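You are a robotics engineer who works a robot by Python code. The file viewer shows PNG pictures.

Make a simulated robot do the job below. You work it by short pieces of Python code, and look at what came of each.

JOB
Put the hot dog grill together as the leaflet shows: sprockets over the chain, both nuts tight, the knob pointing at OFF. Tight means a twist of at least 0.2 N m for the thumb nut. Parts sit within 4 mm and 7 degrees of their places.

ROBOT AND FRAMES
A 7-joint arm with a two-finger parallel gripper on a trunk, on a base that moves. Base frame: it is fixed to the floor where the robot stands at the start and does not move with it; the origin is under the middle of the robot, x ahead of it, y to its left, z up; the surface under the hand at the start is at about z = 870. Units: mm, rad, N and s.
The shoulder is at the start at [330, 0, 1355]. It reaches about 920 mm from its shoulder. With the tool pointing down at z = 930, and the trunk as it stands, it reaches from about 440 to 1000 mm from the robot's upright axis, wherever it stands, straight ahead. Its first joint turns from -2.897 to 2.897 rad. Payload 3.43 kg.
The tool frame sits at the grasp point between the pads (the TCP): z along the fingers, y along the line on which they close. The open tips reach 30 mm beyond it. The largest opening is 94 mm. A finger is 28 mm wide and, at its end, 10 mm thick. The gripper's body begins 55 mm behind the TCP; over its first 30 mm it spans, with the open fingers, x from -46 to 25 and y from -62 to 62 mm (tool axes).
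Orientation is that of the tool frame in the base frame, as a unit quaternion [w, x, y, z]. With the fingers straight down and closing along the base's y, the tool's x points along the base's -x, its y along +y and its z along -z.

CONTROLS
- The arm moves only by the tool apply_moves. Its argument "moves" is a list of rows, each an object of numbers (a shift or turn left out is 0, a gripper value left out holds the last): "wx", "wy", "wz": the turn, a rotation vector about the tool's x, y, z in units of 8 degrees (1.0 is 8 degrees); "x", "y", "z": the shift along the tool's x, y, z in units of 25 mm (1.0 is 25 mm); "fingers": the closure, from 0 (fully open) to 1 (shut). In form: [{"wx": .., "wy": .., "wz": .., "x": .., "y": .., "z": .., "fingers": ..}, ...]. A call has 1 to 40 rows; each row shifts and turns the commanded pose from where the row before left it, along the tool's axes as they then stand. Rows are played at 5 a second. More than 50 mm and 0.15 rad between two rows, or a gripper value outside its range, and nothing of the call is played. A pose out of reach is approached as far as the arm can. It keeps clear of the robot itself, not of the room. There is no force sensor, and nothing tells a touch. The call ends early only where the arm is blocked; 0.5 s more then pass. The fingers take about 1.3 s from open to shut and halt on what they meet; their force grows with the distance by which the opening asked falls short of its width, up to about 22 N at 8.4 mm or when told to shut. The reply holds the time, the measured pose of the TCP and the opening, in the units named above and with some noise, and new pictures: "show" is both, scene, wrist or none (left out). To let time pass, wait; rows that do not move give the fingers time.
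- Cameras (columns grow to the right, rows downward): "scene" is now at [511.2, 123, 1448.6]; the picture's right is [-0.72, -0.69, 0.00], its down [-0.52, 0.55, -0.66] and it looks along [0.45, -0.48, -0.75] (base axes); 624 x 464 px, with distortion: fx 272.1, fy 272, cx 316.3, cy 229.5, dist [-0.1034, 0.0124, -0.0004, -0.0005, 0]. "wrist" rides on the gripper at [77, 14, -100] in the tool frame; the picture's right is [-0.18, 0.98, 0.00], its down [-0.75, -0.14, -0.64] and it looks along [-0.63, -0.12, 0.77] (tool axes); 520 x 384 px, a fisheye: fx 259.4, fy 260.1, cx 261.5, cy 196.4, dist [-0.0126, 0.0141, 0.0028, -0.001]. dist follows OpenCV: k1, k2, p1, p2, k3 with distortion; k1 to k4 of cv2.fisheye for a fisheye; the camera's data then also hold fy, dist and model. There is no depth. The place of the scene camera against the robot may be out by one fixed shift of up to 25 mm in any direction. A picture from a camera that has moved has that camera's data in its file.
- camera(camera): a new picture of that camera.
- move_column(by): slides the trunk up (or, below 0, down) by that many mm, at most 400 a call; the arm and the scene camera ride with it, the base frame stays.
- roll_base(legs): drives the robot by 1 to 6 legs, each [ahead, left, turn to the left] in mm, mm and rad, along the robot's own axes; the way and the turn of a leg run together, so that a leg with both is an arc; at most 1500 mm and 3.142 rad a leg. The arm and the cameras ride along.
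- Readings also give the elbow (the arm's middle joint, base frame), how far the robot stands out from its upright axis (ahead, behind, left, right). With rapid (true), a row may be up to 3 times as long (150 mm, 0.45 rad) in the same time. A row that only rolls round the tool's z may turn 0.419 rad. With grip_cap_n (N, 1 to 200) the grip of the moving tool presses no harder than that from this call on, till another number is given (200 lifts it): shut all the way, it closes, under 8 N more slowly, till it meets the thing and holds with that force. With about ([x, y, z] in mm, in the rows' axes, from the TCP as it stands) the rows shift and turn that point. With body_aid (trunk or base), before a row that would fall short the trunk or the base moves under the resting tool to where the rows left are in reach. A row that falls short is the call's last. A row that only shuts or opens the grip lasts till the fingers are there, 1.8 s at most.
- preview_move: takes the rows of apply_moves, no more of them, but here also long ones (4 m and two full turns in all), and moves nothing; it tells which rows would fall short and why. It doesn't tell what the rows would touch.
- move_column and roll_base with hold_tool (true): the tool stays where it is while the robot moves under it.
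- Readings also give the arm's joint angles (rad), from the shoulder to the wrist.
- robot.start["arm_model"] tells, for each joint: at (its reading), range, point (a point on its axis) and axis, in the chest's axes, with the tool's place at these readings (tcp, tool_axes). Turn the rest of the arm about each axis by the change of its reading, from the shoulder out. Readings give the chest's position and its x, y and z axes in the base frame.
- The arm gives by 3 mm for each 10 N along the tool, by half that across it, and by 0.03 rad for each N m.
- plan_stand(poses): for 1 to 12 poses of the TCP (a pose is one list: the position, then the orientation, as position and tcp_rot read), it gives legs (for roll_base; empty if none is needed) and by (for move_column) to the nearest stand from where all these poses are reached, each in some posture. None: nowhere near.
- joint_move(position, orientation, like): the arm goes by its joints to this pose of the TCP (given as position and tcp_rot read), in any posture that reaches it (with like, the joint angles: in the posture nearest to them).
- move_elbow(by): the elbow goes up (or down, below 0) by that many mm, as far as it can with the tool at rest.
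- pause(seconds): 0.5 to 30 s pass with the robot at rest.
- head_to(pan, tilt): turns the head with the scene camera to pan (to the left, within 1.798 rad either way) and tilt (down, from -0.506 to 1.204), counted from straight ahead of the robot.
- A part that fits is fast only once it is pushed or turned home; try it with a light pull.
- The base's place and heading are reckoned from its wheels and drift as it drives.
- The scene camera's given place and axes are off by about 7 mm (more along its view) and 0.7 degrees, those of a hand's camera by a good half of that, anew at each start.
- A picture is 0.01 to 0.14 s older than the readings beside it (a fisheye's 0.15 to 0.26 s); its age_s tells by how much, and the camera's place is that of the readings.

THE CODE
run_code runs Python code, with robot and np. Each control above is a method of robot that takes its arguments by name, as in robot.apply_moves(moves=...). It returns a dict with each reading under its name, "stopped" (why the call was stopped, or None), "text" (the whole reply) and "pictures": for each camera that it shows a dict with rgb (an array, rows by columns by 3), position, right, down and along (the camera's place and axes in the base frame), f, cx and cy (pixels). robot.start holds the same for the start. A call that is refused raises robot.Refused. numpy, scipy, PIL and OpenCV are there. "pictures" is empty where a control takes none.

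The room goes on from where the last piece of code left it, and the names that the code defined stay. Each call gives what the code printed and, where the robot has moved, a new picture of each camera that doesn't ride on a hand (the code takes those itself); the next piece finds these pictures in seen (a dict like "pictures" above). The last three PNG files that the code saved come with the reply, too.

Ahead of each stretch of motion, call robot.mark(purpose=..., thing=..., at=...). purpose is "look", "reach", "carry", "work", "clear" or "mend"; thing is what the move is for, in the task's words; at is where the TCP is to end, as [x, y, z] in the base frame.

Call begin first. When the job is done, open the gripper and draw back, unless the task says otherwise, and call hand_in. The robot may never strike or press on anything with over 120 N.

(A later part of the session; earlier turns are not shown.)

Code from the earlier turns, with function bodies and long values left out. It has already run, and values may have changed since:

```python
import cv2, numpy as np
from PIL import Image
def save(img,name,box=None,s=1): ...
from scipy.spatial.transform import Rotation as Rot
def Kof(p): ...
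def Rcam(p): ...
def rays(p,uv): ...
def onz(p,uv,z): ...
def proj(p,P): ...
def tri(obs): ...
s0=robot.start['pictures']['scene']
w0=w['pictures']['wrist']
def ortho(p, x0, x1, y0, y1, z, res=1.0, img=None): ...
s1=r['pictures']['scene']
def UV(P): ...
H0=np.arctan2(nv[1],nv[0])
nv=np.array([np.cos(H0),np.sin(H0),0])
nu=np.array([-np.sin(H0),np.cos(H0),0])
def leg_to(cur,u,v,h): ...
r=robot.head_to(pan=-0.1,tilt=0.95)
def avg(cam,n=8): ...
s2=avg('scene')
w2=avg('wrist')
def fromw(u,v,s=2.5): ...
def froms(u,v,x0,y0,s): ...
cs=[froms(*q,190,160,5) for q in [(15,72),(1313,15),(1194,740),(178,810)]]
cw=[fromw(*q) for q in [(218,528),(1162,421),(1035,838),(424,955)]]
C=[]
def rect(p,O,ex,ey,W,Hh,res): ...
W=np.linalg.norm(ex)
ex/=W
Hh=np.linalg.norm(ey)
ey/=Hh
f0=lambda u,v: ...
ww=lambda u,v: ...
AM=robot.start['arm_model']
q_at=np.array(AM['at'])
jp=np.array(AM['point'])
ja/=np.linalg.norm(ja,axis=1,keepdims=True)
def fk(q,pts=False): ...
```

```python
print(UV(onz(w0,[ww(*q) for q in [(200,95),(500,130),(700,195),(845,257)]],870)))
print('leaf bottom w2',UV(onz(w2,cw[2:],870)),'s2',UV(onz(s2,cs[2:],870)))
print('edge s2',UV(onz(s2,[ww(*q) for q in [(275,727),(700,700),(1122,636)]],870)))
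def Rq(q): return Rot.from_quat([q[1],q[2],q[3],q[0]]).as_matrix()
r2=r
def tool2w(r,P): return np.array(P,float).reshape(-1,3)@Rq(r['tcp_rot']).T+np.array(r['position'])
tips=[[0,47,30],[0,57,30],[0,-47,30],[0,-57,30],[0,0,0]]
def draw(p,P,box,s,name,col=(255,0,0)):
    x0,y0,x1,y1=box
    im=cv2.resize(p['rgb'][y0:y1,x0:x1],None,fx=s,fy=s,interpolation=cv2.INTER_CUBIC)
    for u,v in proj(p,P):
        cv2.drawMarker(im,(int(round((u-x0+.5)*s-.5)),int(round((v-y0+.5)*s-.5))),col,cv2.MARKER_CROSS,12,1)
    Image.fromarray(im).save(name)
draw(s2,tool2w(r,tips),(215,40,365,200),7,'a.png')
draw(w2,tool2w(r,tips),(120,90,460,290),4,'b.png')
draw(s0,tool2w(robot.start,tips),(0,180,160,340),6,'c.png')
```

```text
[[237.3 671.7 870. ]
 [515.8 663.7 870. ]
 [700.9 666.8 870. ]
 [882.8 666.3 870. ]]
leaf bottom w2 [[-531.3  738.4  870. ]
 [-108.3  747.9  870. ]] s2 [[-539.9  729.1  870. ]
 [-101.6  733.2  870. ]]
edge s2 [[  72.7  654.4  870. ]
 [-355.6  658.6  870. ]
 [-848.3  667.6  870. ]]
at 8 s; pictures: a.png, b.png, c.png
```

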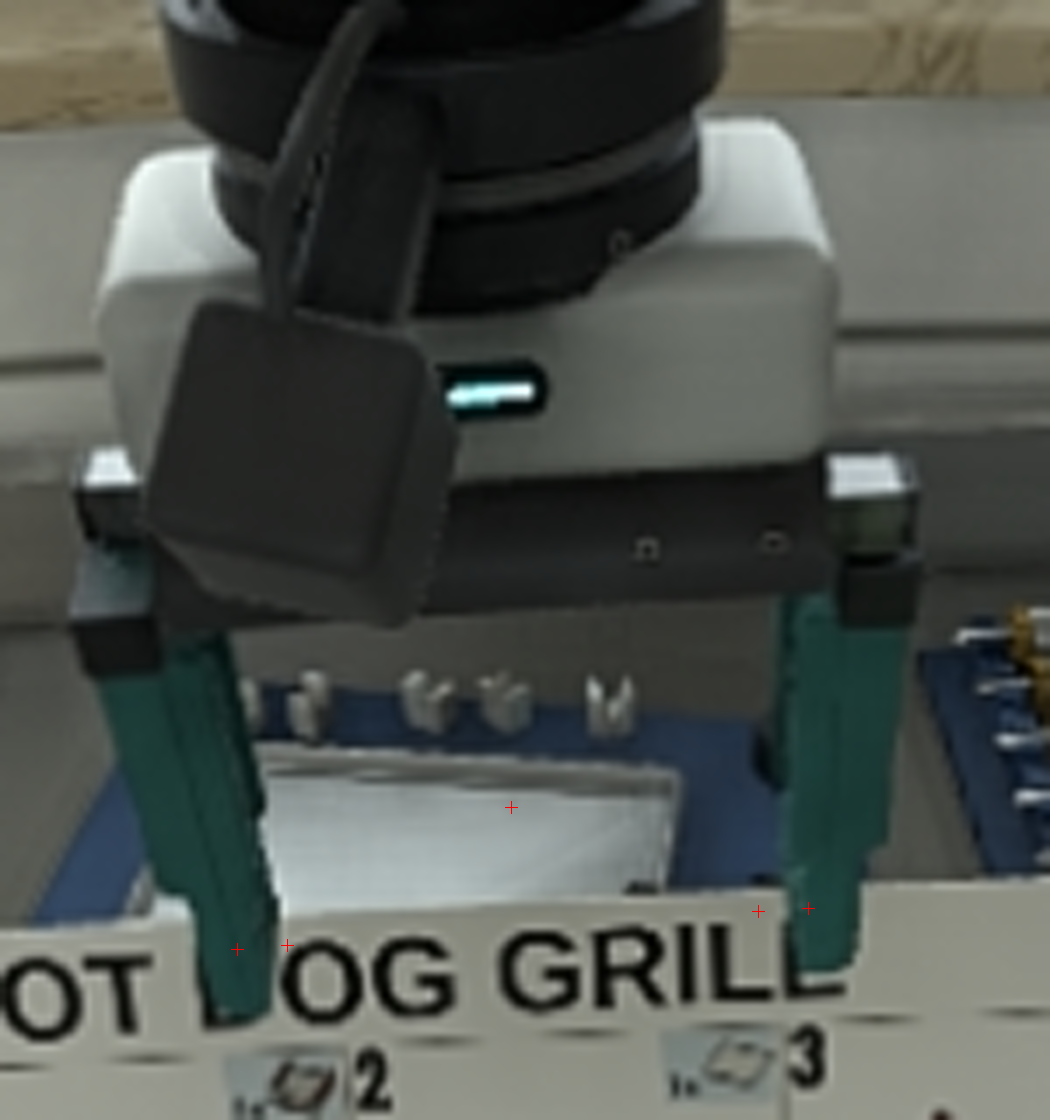

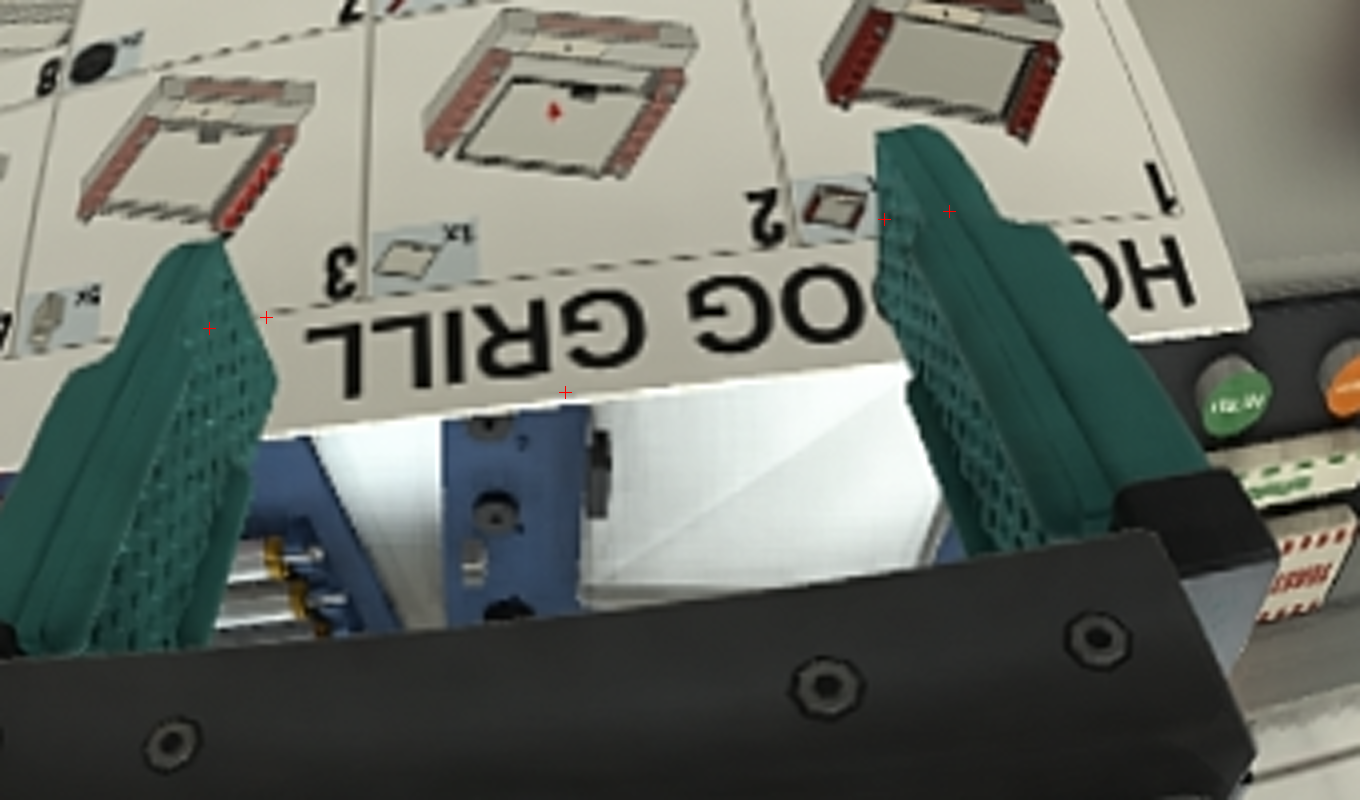

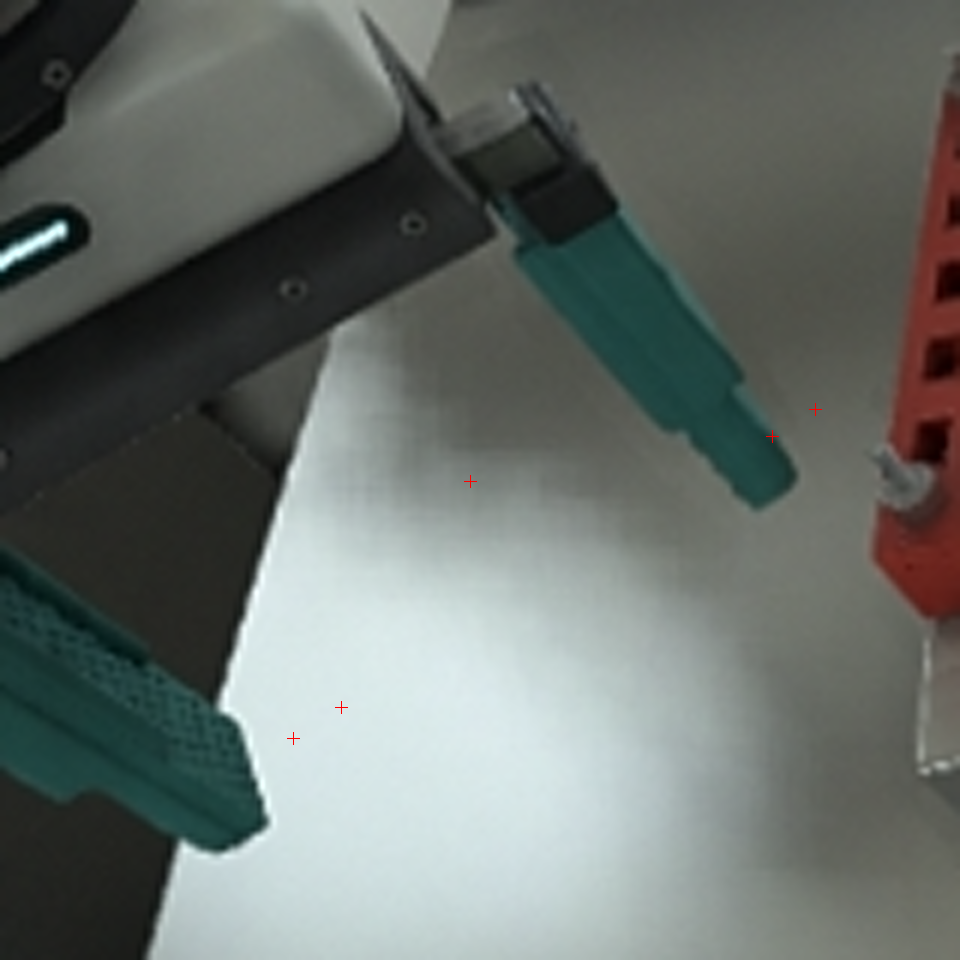

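```python
lg=leg_to(r['robot x, y, heading'],0,405,-0.445); print(lg)
robot.mark(purpose='reach',thing='drip tray',at=list((195*nu+1226*nv)+[0,0,1209]))
r=robot.roll_base(legs=[lg]); print(r['text'])
r=robot.head_to(pan=-0.75,tilt=0.85); r3=r
s3=avg('scene'); w3=avg('wrist')
save(s3['rgb'],'a.png',None,2)
save(np.ascontiguousarray(w3['rgb'][::-1,::-1]),'b.png',None,2)
print(UV([r['position'],r['chest position'],r['elbow'],s3['position']]))
```

```text
[394.2013201601116, 474.8406603996879, -0.02300000000000002]
clock: 17.4
position: [1178.8, -367.4, 1207.9]
tcp_rot: [0.0, 0.223, 0.975, 0.0]
grip_width: 93.9
joint angles: [-1.086, 1.386, 1.162, 1.457, -1.325, -1.946, -0.286]
elbow: [970.6, -140.2, 1302.7]
trunk travel left (down, up): [-551.0, 59.0]
robot x, y, heading: [355.8, -184.4, -0.45]
stands out: [887.0, 450.0, 385.0, 345.0]
chest position: [650.9, -330.3, 1354.1]
chest axes: [[0.9001, -0.4356, -0.0001], [0.4356, 0.9001, 0.0], [0.0001, 0.0, 1.0]]
head pan, tilt: [-0.099, 0.949]
stopped in leg 1: the robot was blocked; the commanded pose is now the measured one
[[ 183.3 1221.1 1207.9]
 [ -13.3  730.  1354.1]
 [ 297.   934.6 1302.7]
 [ 115.1  915.4 1449. ]]
at 19 s; pictures: scene, a.png, b.png
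```

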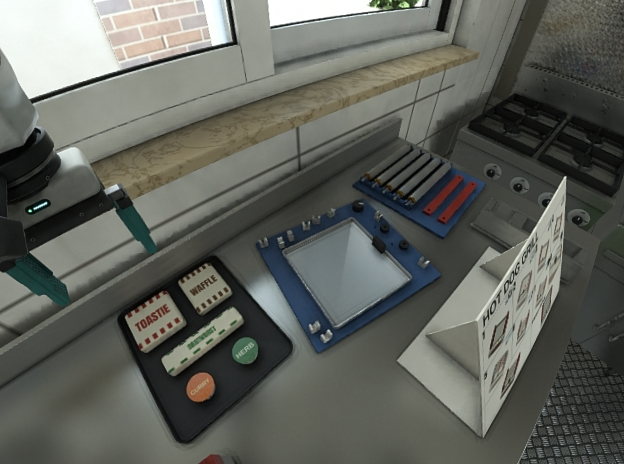

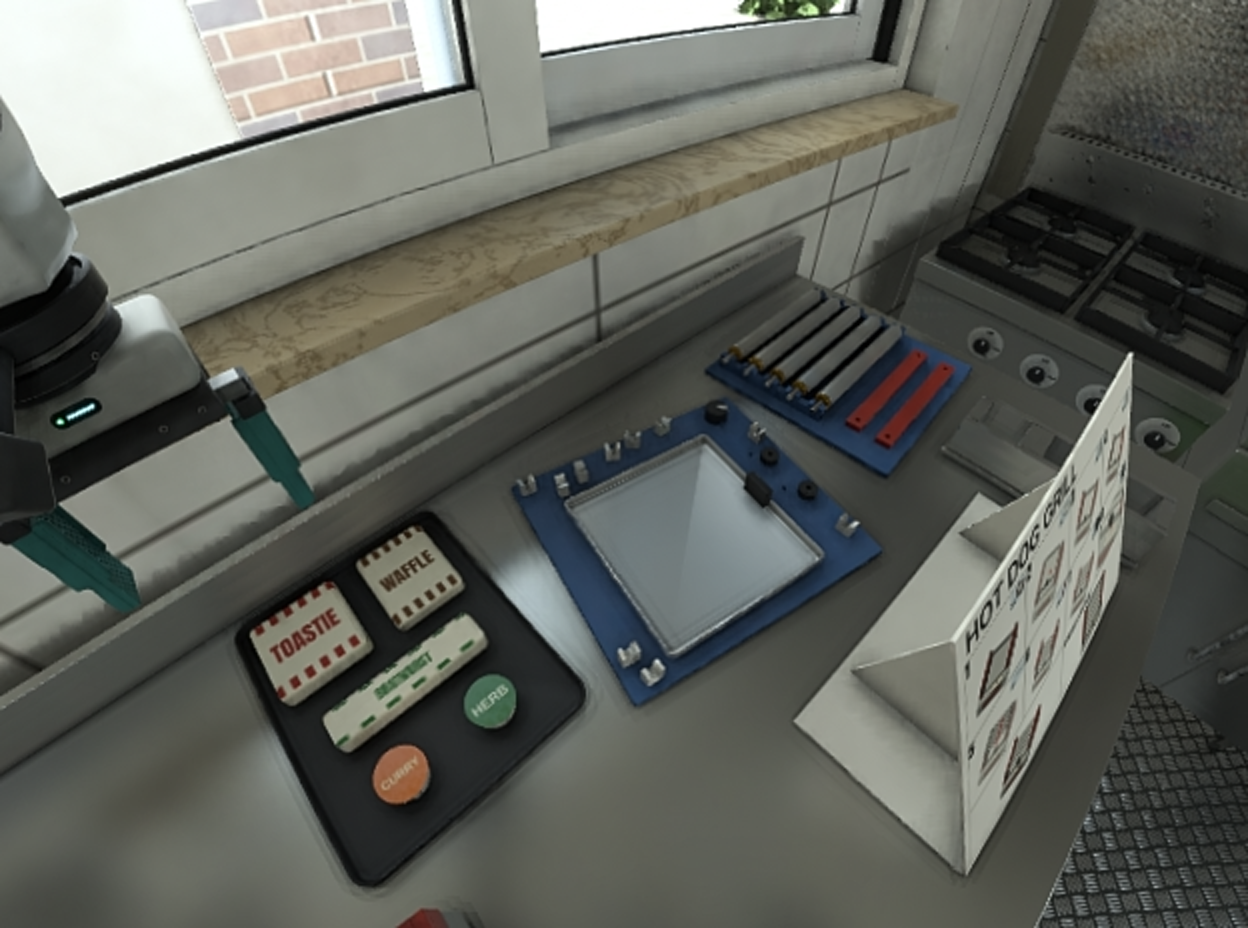

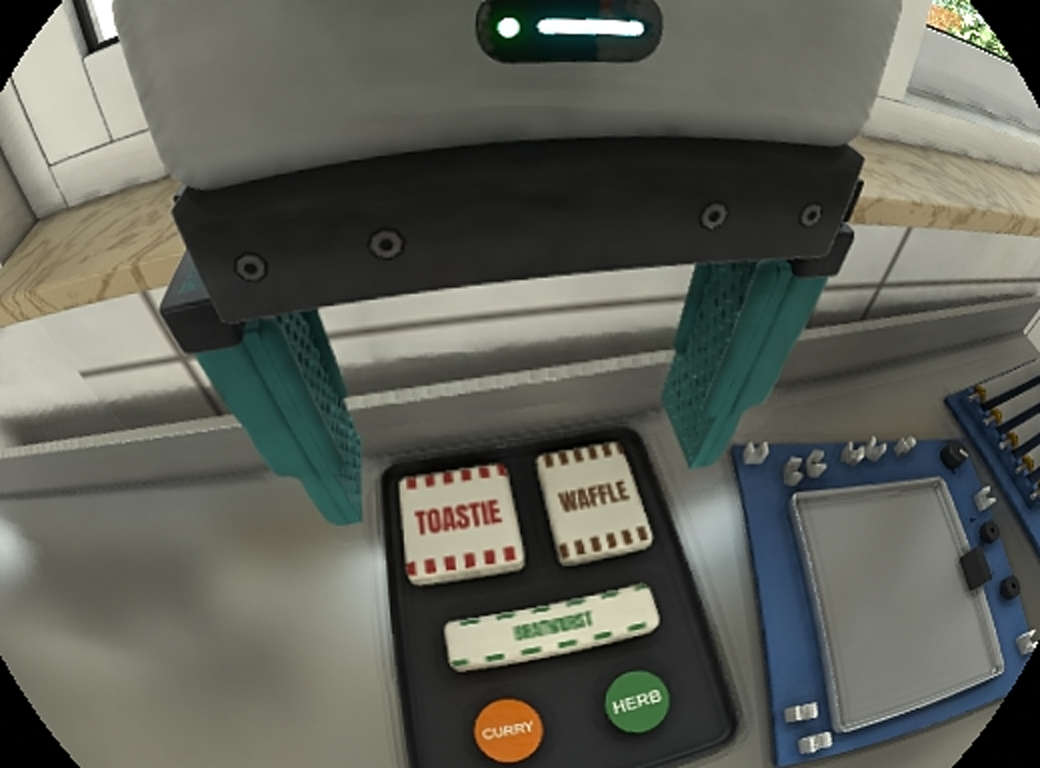

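```python
print('leaf corners',UV(onz(s3,[ww(966,873),ww(795,722)],870)))
robot.mark(purpose='look',thing='gap between robot and counter',at=r['position'])
r=robot.head_to(pan=-1.79,tilt=1.2); print(r['text'])
s4=avg('scene'); save(s4['rgb'],'a.png',None,2)
```

```text
leaf corners [[-111.6  715.   870. ]
 [-108.8  913.5  870. ]]
clock: 20.5
position: [1178.9, -367.4, 1207.9]
tcp_rot: [0.0, 0.223, 0.975, 0.0]
grip_width: 93.9
joint angles: [-1.086, 1.386, 1.162, 1.457, -1.325, -1.946, -0.288]
elbow: [970.6, -140.2, 1302.7]
trunk travel left (down, up): [-551.0, 59.0]
robot x, y, heading: [356.0, -184.3, -0.45]
stands out: [887.0, 450.0, 385.0, 345.0]
chest position: [651.2, -330.2, 1354.1]
chest axes: [[0.9001, -0.4357, -0.0002], [0.4357, 0.9001, -0.0001], [0.0002, 0.0, 1.0]]
head pan, tilt: [-1.792, 1.199]
at 20 s; pictures: scene, a.png
```

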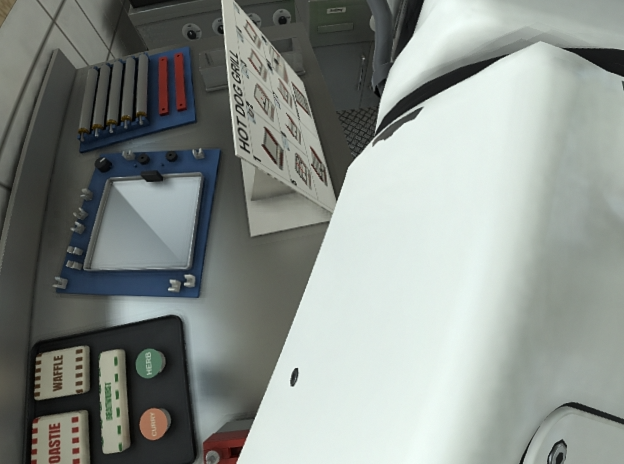

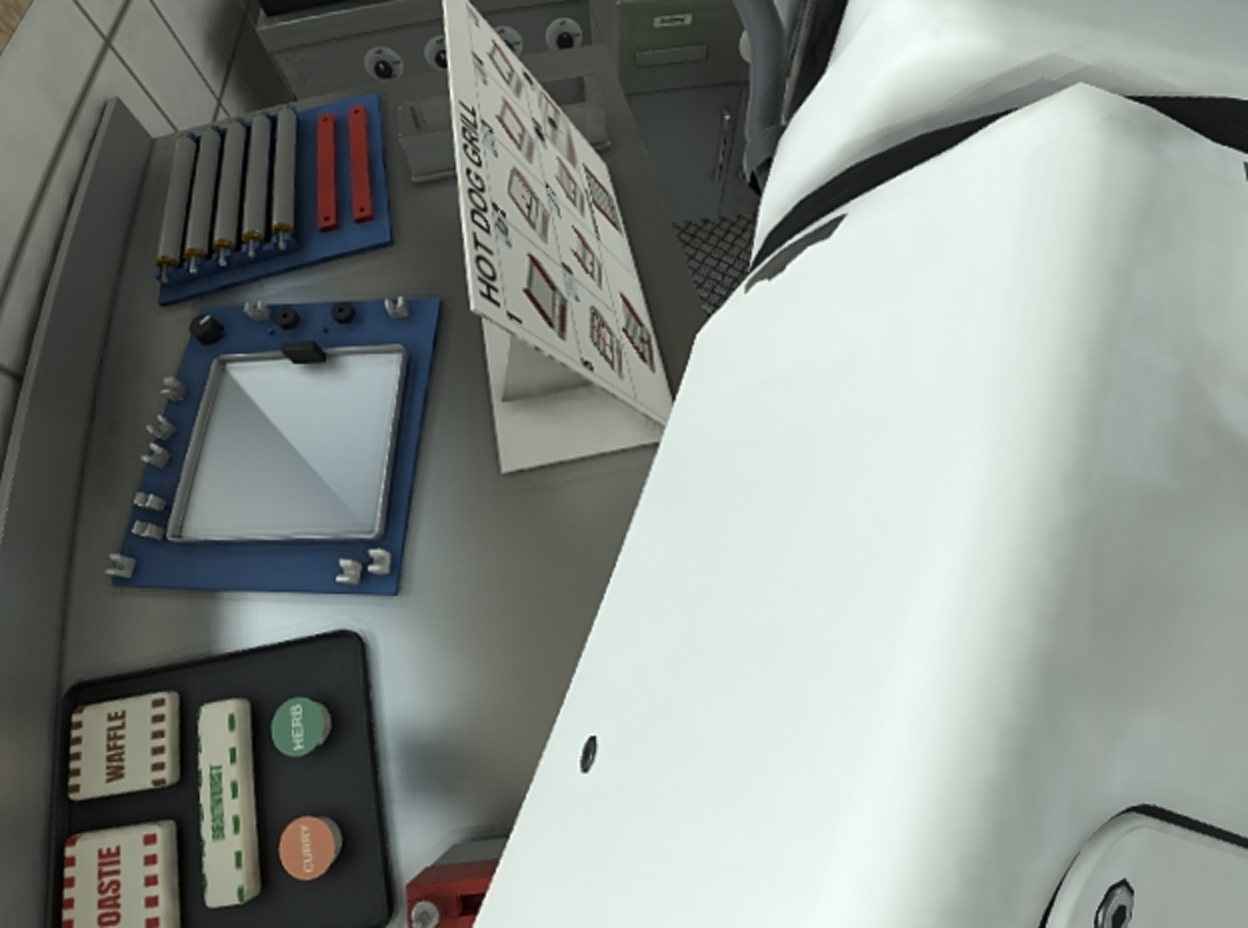

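```python
def flipw(p): return np.ascontiguousarray(p['rgb'][::-1,::-1])
def grid(img,x0,y0,s,step=10):
    im=img.copy(); h,w_=im.shape[:2]
    return im
def orthoUV(p,u0,u1,v0,v1,z,res=0.5,interp=cv2.INTER_CUBIC,src=None):
    # up = +v, left = +u ; pixel (c,r) -> u=u1-c*res, v=v1-r*res
    us=u1-np.arange(int(round((u1-u0)/res)))*res; vs=v1-np.arange(int(round((v1-v0)/res)))*res
    U,V=np.meshgrid(us,vs)
    P=U.reshape(-1,1)*nu+V.reshape(-1,1)*nv+np.array([0,0,z])
    uv=proj(p,P).astype(np.float32)
    return cv2.remap(p['rgb'] if src is None else src,uv[:,0].reshape(U.shape),uv[:,1].reshape(U.shape),interp)
def ticks(im,u1,v1,res,step=50):
    im=im.copy(); h,w_=im.shape[:2]
    for u in range(int(np.floor(u1/step))*step,int(u1-w_*res),-step):
        c=int(round((u1-u)/res)); cv2.line(im,(c,0),(c,8),(255,255,0),1); cv2.putText(im,str(u),(c-15,22),0,0.4,(255,255,0),1)
    for v in range(int(np.floor(v1/step))*step,int(v1-h*res),-step):
        c=int(round((v1-v)/res)); cv2.line(im,(0,c),(8,c),(255,255,0),1); cv2.putText(im,str(v),(10,c+4),0,0.4,(255,255,0),1)
    return im
for p,n in ((w3,'a'),(s3,'b'),(s4,'c')):
    save(ticks(orthoUV(p,-480,300,980,1420,876,0.55),300,1420,0.55),n+'.png')
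ps=[robot.camera(camera='wrist') for i in range(5)]
print(ps[0].keys())
np.set_printoptions(precision=4)
for q in ps: print(q['pictures']['wrist']['position'],q['pictures']['wrist']['along'],q['pictures']['wrist']['right'])
np.set_printoptions(precision=1)
```

```text
dict_keys(['stopped', 'text', 'taken', 'pictures'])
[1115.3 -321.2 1308.2] [ 0.5156 -0.3817 -0.7671] [ 0.5949  0.8038 -0.    ]
[1115.3 -321.2 1308.2] [ 0.5156 -0.3817 -0.7671] [ 0.5949  0.8038 -0.    ]
[1115.3 -321.2 1308.2] [ 0.5156 -0.3817 -0.7671] [ 0.5949  0.8038 -0.    ]
[1115.3 -321.2 1308.2] [ 0.5156 -0.3817 -0.7671] [ 0.5949  0.8038 -0.    ]
[1115.3 -321.2 1308.2] [ 0.5156 -0.3817 -0.7671] [ 0.5949  0.8038 -0.    ]
at 20 s; pictures: a.png, b.png, c.png
```

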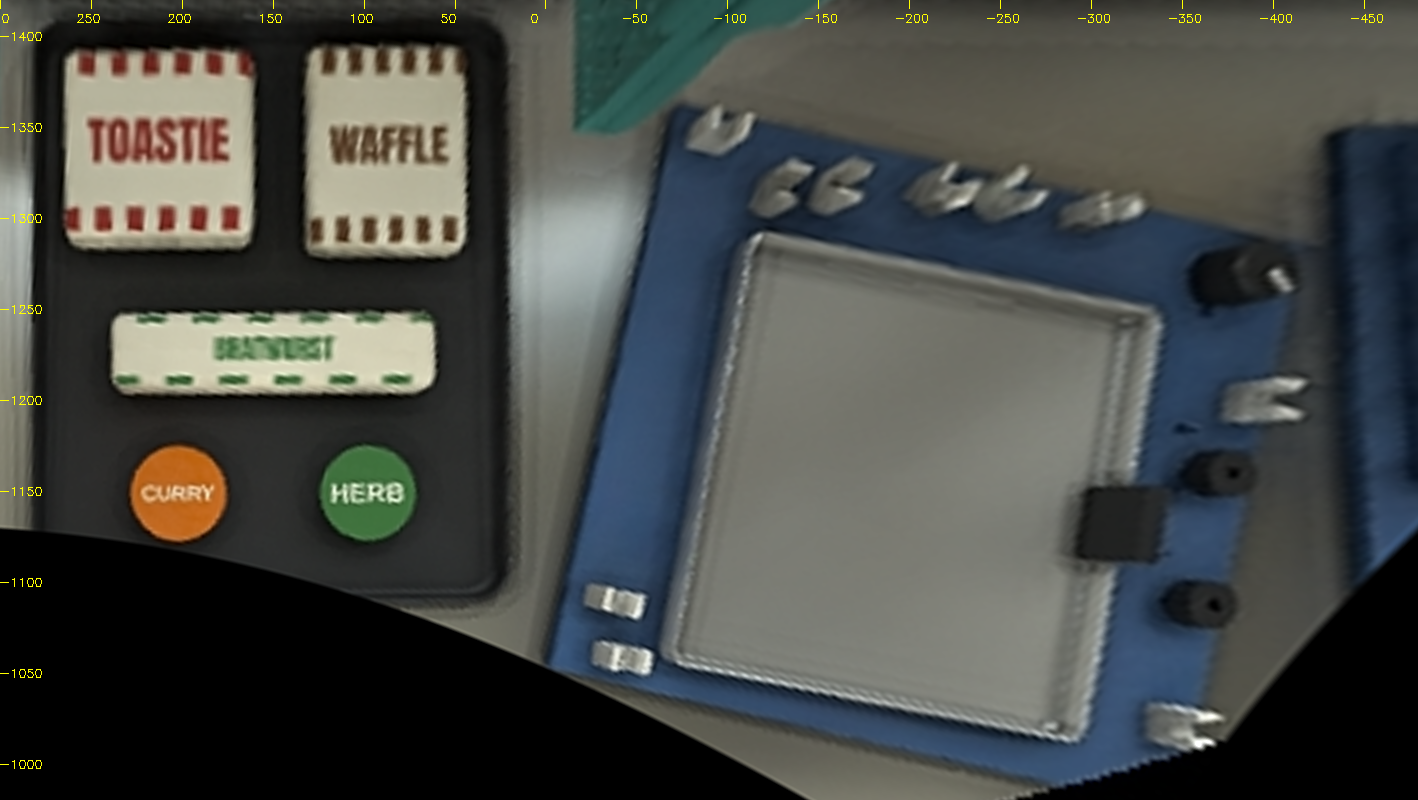

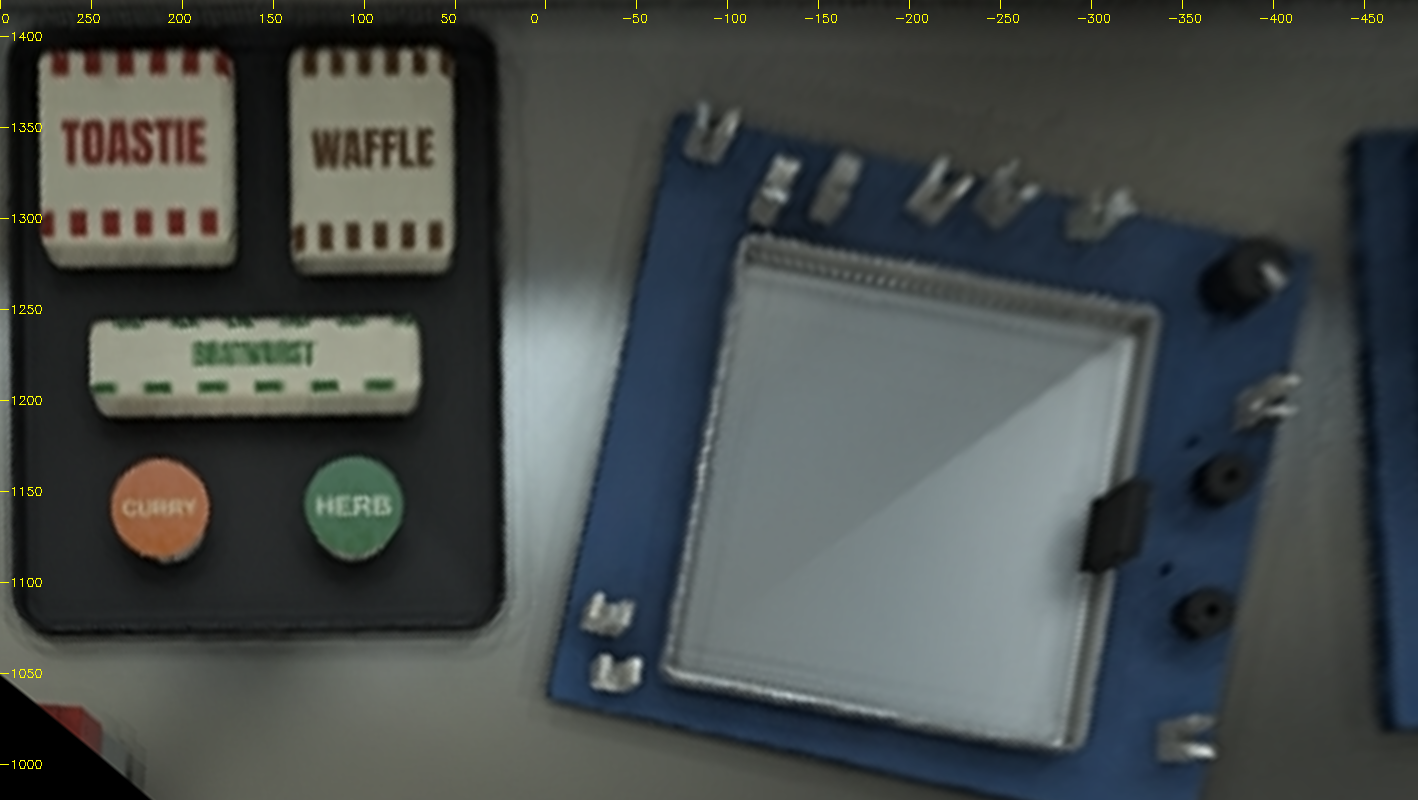

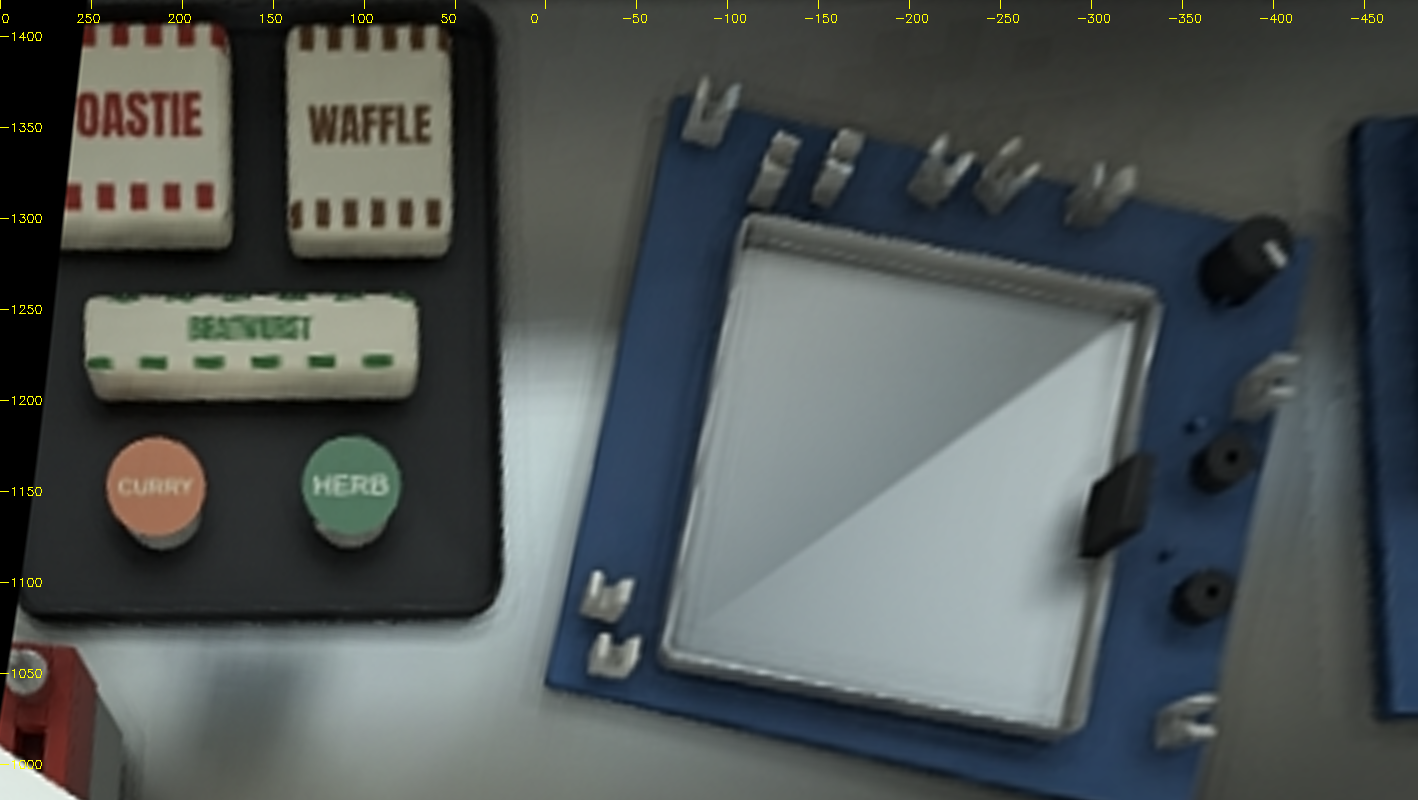

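```python
def W(u,v,z): return u*nu+v*nv+np.array([0,0,float(z)])
def Ryaw(psi_deg): return Rot.from_euler('z',H0+np.radians(psi_deg)).as_matrix()@np.diag([-1.,1,-1])
def yaw_of(R): 
    y=R[:,1]; return np.degrees(np.arctan2(-(y@nv),y@nu))
def tilt_of(R): return np.degrees(R[:,2]@nu),np.degrees(R[:,2]@nv)
class St: pass
S=St(); S.p=np.array(r['position'],float); S.R=Ryaw(yaw_of(Rq(r['tcp_rot']))); S.f=0.0; S.r=r; S.log=[]
def clos(width): return float(np.clip(1-width/94.,0,1))
def mkrows(poses,p0=None,R0=None):
    p=S.p.copy() if p0 is None else p0; R=S.R.copy() if R0 is None else R0; rows=[]
    for (p1,R1,f) in poses:
        d=R.T@(p1-p)/25.; wv=np.degrees(Rot.from_matrix(R.T@R1).as_rotvec())/8.
        row=dict(x=d[0],y=d[1],z=d[2],wx=wv[0],wy=wv[1],wz=wv[2]); row={k:round(float(v),6) for k,v in row.items()}
        if f is not None: row['fingers']=float(f)
        rows.append(row); p,R=p1,R1
    return rows
def path(wps,vmax=42.,wmax=0.13,blend=25.,f=None,fat=0.0,ease=True,vend=None):
    # wps: list of (p,R); smooth corners, ease in and out
    P=[S.p]+[np.array(w_[0],float) for w_ in wps]; Rs=[S.R]+[w_[1] for w_ in wps]
    dp=[];dR=[];ds=[0]
    for i in range(len(P)-1):
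        rv=Rot.from_matrix(Rs[i].T@Rs[i+1]).as_rotvec()
        L=max(np.linalg.norm(P[i+1]-P[i]),np.linalg.norm(rv)/wmax*vmax,1e-6); ds.append(ds[-1]+L); dR.append(rv)
    ds=np.array(ds); T=ds[-1]
    def at(s):
        s=min(max(s,0),T); i=min(np.searchsorted(ds,s,side='right')-1,len(P)-2); t=(s-ds[i])/(ds[i+1]-ds[i])
        return P[i]+t*(P[i+1]-P[i]), Rs[i]@Rot.from_rotvec(dR[i]*t).as_matrix()
    ss=[];s=0;vm=vmax; a=vmax/2.5; ve=a if vend is None else vend
    # speed profile
    n=max(1,int(np.ceil(T/vmax)))
    while True:
        k=np.arange(n); v=np.minimum(vmax,np.minimum(a*(k+1),ve*(n-k))) if ease else np.full(n,vmax)
        if v.sum()>=T-1e-9: break
        n+=1
    ss=np.cumsum(v)*T/v.sum()
    out=[]
    for j,s in enumerate(ss):
        b=min(blend,s,T-s)
        p,R=at(s)
        if b>1 and len(wps)>1: p=np.mean([at(s+x)[0] for x in np.linspace(-b,b,9)],0)
        out.append((p,R,f if (f is not None and s>=fat*T) else None))
    return out
def play(poses,show='none',verbose=True,**kw):
    for i in range(0,len(poses),40):
        ch=poses[i:i+40]
        r=robot.apply_moves(moves=mkrows(ch),show=show,**kw); S.r=r
        S.p,S.R=ch[-1][0].copy(),ch[-1][1].copy()
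        for c in ch:
            if c[2] is not None: S.f=c[2]
        if r['stopped']:
            print('STOPPED',r['text']); S.p=np.array(r['position'],float); S.R=Rq(r['tcp_rot']); break
    if verbose: stat()
    return r
def stat():
    r=S.r; R=Rq(r['tcp_rot']); m=UV(r['position'])[0]; c=UV(S.p)[0]
    print('t%.1f meas'%r['clock'],m,'yaw %.2f tilt %.2f %.2f'%(yaw_of(R),*tilt_of(R)),'meas-cmd',m-c,'dyaw %.2f'%(yaw_of(R)-yaw_of(S.R)),'grip',r['grip_width'],'elbow',UV(r['elbow'])[0],'chest z',r['chest position'][2],'q',np.round(r['joint angles'],2).tolist())
PICS={}
def snap(name,cam='wrist',n=4):
    p=avg(cam,n); p['cam']=cam; p['r']={k:v for k,v in S.r.items() if k!='pictures'}; p['stand']=S.stand; p['name']=name; PICS[name]=p; return p
S.stand=2
for nme,p,cam,rr,st in [('s0',s0,'scene',robot.start,0),('s1',s1,'scene',robot.start,0),('w0',w0,'wrist',robot.start,0),('s2',s2,'scene',r2,1),('w2',w2,'wrist',r2,1),('s3',s3,'scene',r3,2),('w3',w3,'wrist',r3,2),('s4',s4,'scene',r,2)]:
    p['cam']=cam;p['r']={k:v for k,v in rr.items() if k!='pictures'};p['stand']=st;p['name']=nme;PICS[nme]=p
stat()
pp=path([(W(-297,1128,1020),Ryaw(-10.7))])
print(robot.preview_move(moves=mkrows(pp))['text'])
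robot.mark(purpose='reach',thing='drip tray',at=list(W(-297,1128,925)))
play(path([(W(-80,1170,1105),Ryaw(-6))]))
w5=snap('w5'); save(flipw(w5),'a.png',None,2)
```

```text
t20.5 meas [ 183.3 1221.1 1207.9] yaw 0.08 tilt 0.00 0.00 meas-cmd [0. 0. 0.] dyaw 0.00 grip 93.9 elbow [ 297.   934.6 1302.7] chest z 1354.1 q [-1.09, 1.39, 1.16, 1.46, -1.32, -1.95, -0.29]
every row is in reach
t22.6 meas [ -79.7 1170.4 1105.8] yaw -5.73 tilt 0.36 0.05 meas-cmd [0.3 0.4 0.8] dyaw 0.27 grip 93.9 elbow [ 212.6 1020.7 1287.2] chest z 1353.1 q [-0.76, 1.38, 1.51, 1.79, -1.4, -1.68, -0.92]
at 23 s; pictures: scene, a.png
```

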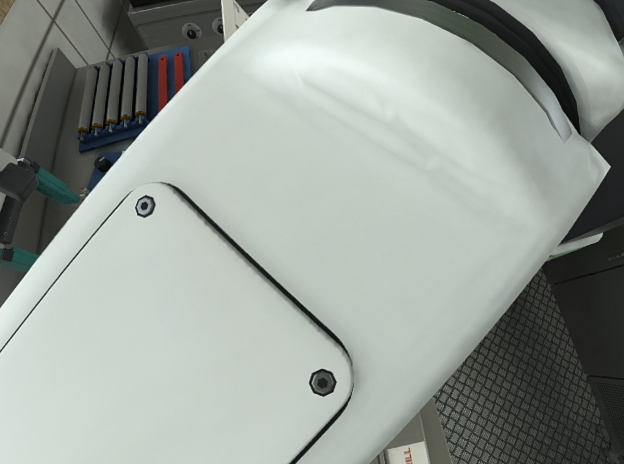

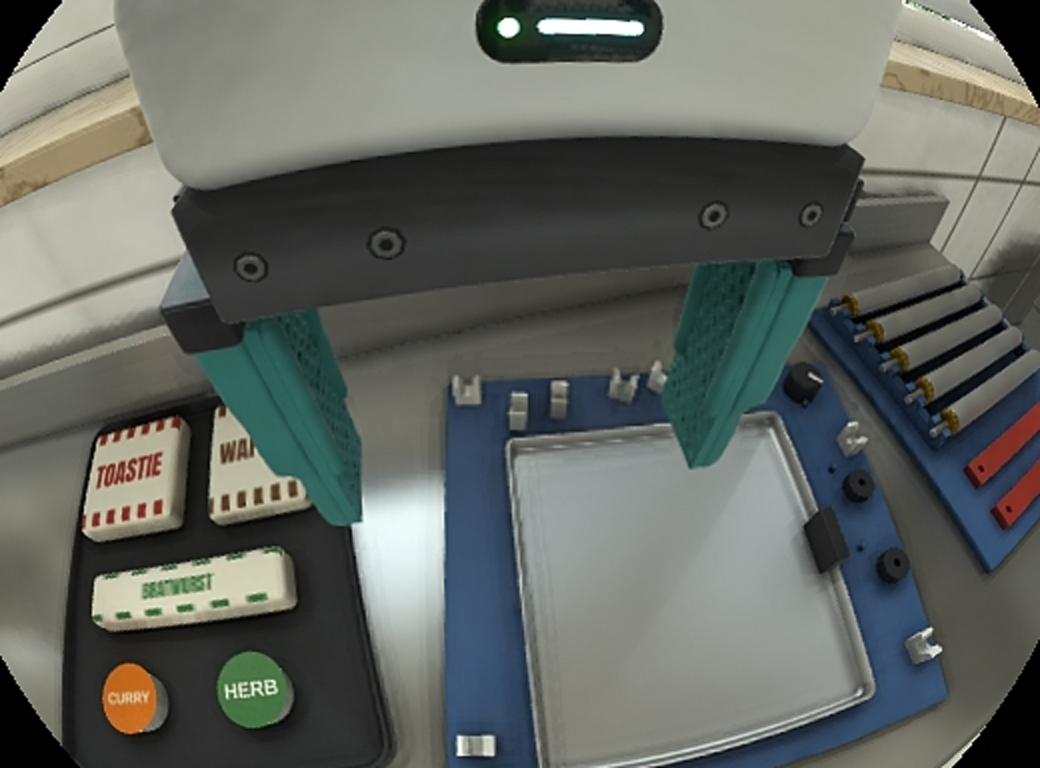

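```python
play(path([(W(-297,1126,1000),Ryaw(-10.7))],f=clos(48)))
w6=snap('w6'); save(flipw(w6),'a.png',None,2)
S.r=robot.head_to(pan=1.3,tilt=1.2)
s5=snap('s5','scene',8); save(s5['rgb'],'b.png',None,2)
w6b=snap('w6b'); print(w6['position'],w6b['position'],w6['along']*1000,w6b['along']*1000,w6['right']*1000,w6b['right']*1000)
```

```text
t24.5 meas [-296.2 1126.1 1000.1] yaw -10.52 tilt 0.31 -0.27 meas-cmd [0.8 0.1 0.1] dyaw 0.18 grip 48.2 elbow [  28.6 1076.2 1226. ] chest z 1354.4 q [-0.22, 1.23, 1.6, 1.55, -1.23, -1.54, -1.15]
[ 830.6 -700.  1099.3] [ 829.9 -700.1 1099.9] [ 435.9 -465.6 -770.2] [ 437.2 -465.9 -769.3] [731.8 681.5   2.2] [731.3 682.1   2.4]
at 28 s; pictures: scene, a.png, b.png
```

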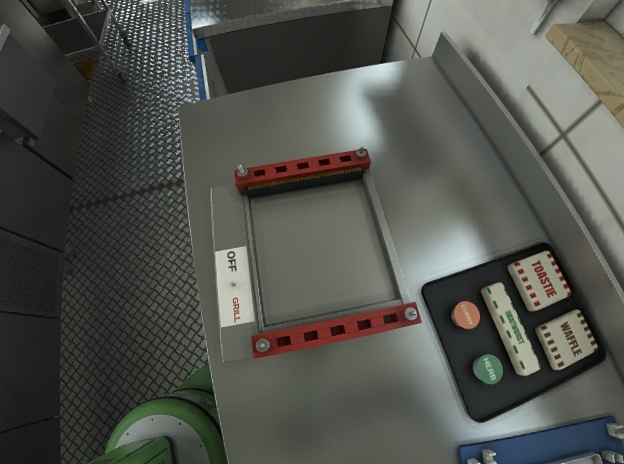

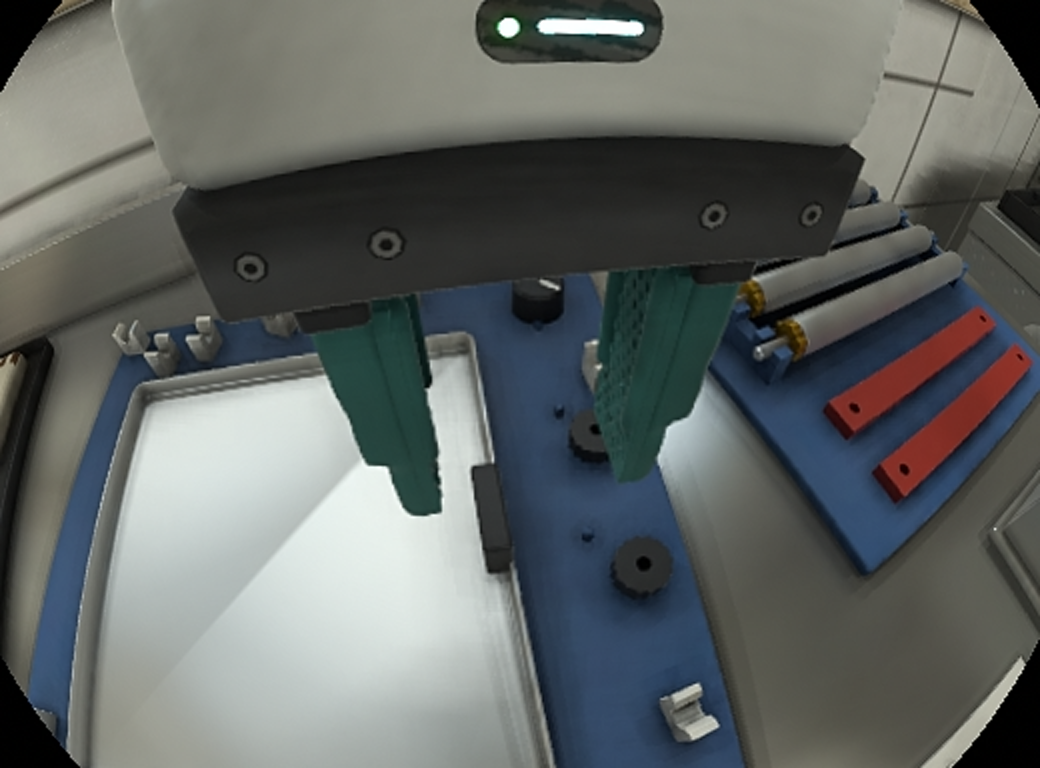

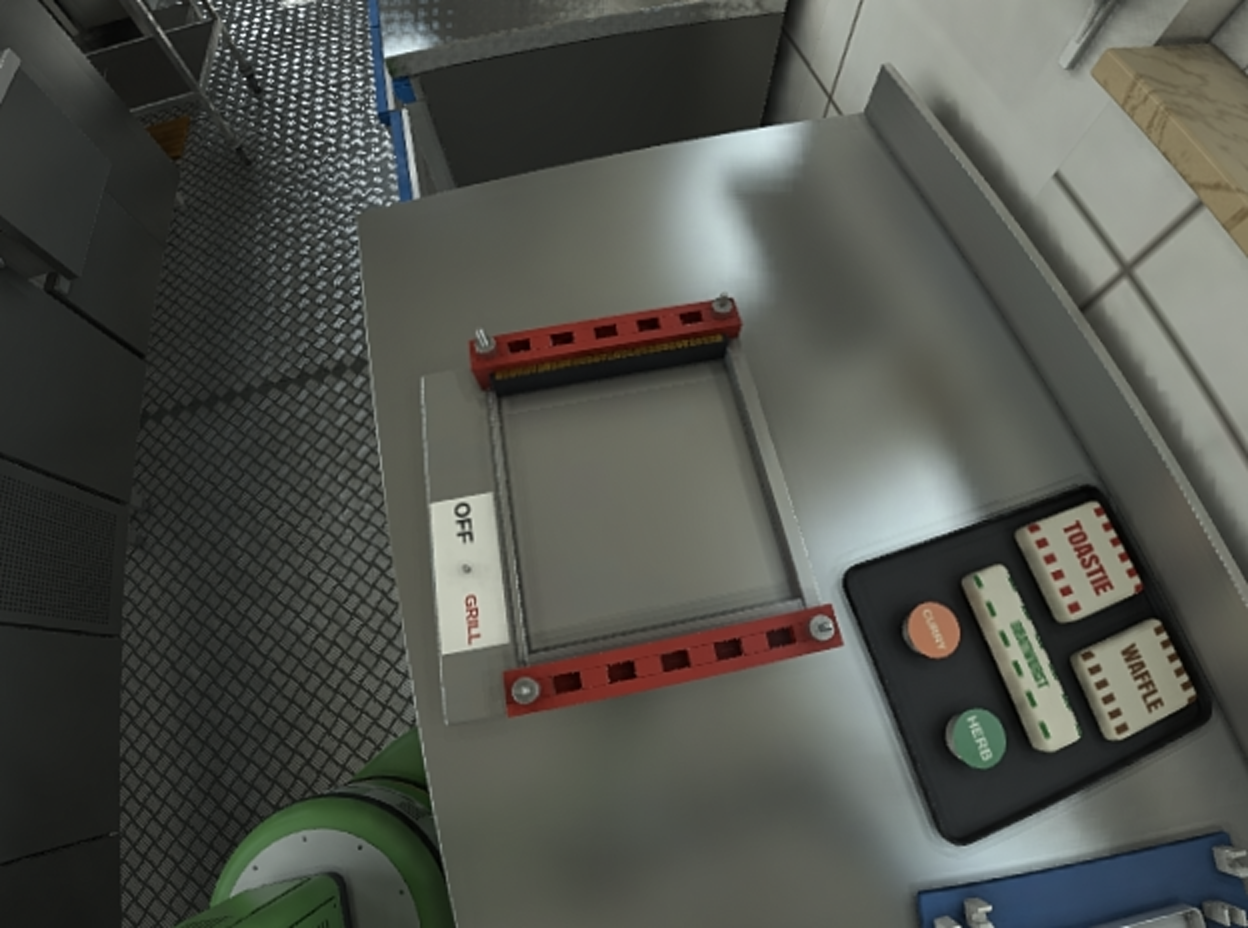

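```python
print('img diff w6/w6b shift',cv2.phaseCorrelate(w6['f32'][10:120,150:400,0].astype(np.float64),w6b['f32'][10:120,150:400,0].astype(np.float64)))
def patch(p,c,hw,res,hv=None):
    hv=hw if hv is None else hv
    return orthoUV(p,c[0]-hw,c[0]+hw,c[1]-hv,c[1]+hv,c[2],res,src=p['f32'] if 'f32' in p else p['rgb'].astype(np.float32))
def match(pa,pb,c,hw=14,search=30,res=0.4,cb=None,blur=0):
    cb=c if cb is None else cb
    A=patch(pa,c,hw,res); B=patch(pb,cb,hw+search,res)
    if blur: A=cv2.GaussianBlur(A,(0,0),blur);B=cv2.GaussianBlur(B,(0,0),blur)
    M=cv2.matchTemplate(B,A,cv2.TM_CCOEFF_NORMED); _,mx,_,(j,i)=cv2.minMaxLoc(M)
    if not(0<i<M.shape[0]-1 and 0<j<M.shape[1]-1): return None,0
    dj=0.5*(M[i,j-1]-M[i,j+1])/(M[i,j-1]-2*M[i,j]+M[i,j+1]); di=0.5*(M[i-1,j]-M[i+1,j])/(M[i-1,j]-2*M[i,j]+M[i+1,j])
    u=cb[0]+search-(j+dj)*res; v=cb[1]+search-(i+di)*res
    return proj(pb,W(u,v,cb[2]))[0],mx
TR={}
def addtrack(name,ref,c,others,hw=14,search=30,thr=0.7,verbose=True):
    pa=PICS[ref]; t=TR.setdefault(name,{}); t[ref]=proj(pa,W(*c))[0]; o=[]
    for n in others:
        uv,sc=match(pa,PICS[n],c,hw,search)
        o.append('%s:%.2f'%(n,sc))
        if uv is not None and sc>thr and 3<uv[0]<PICS[n]['rgb'].shape[1]-3 and 3<uv[1]<PICS[n]['rgb'].shape[0]-3: t[n]=uv
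    if verbose: print(name,o)
for p,n in ((w5,'a'),(w6,'b')):
    save(ticks(orthoUV(p,-800,300,950,1420,893,0.75),300,1420,0.75),n+'.png')
save(ticks(orthoUV(s5,0,650,680,1420,960,0.6),650,1420,0.6),'c.png')
```

```text
img diff w6/w6b shift ((3.0512419968212328, -0.7859115959912799), 0.7997225342882571)
at 28 s; pictures: a.png, b.png, c.png
```

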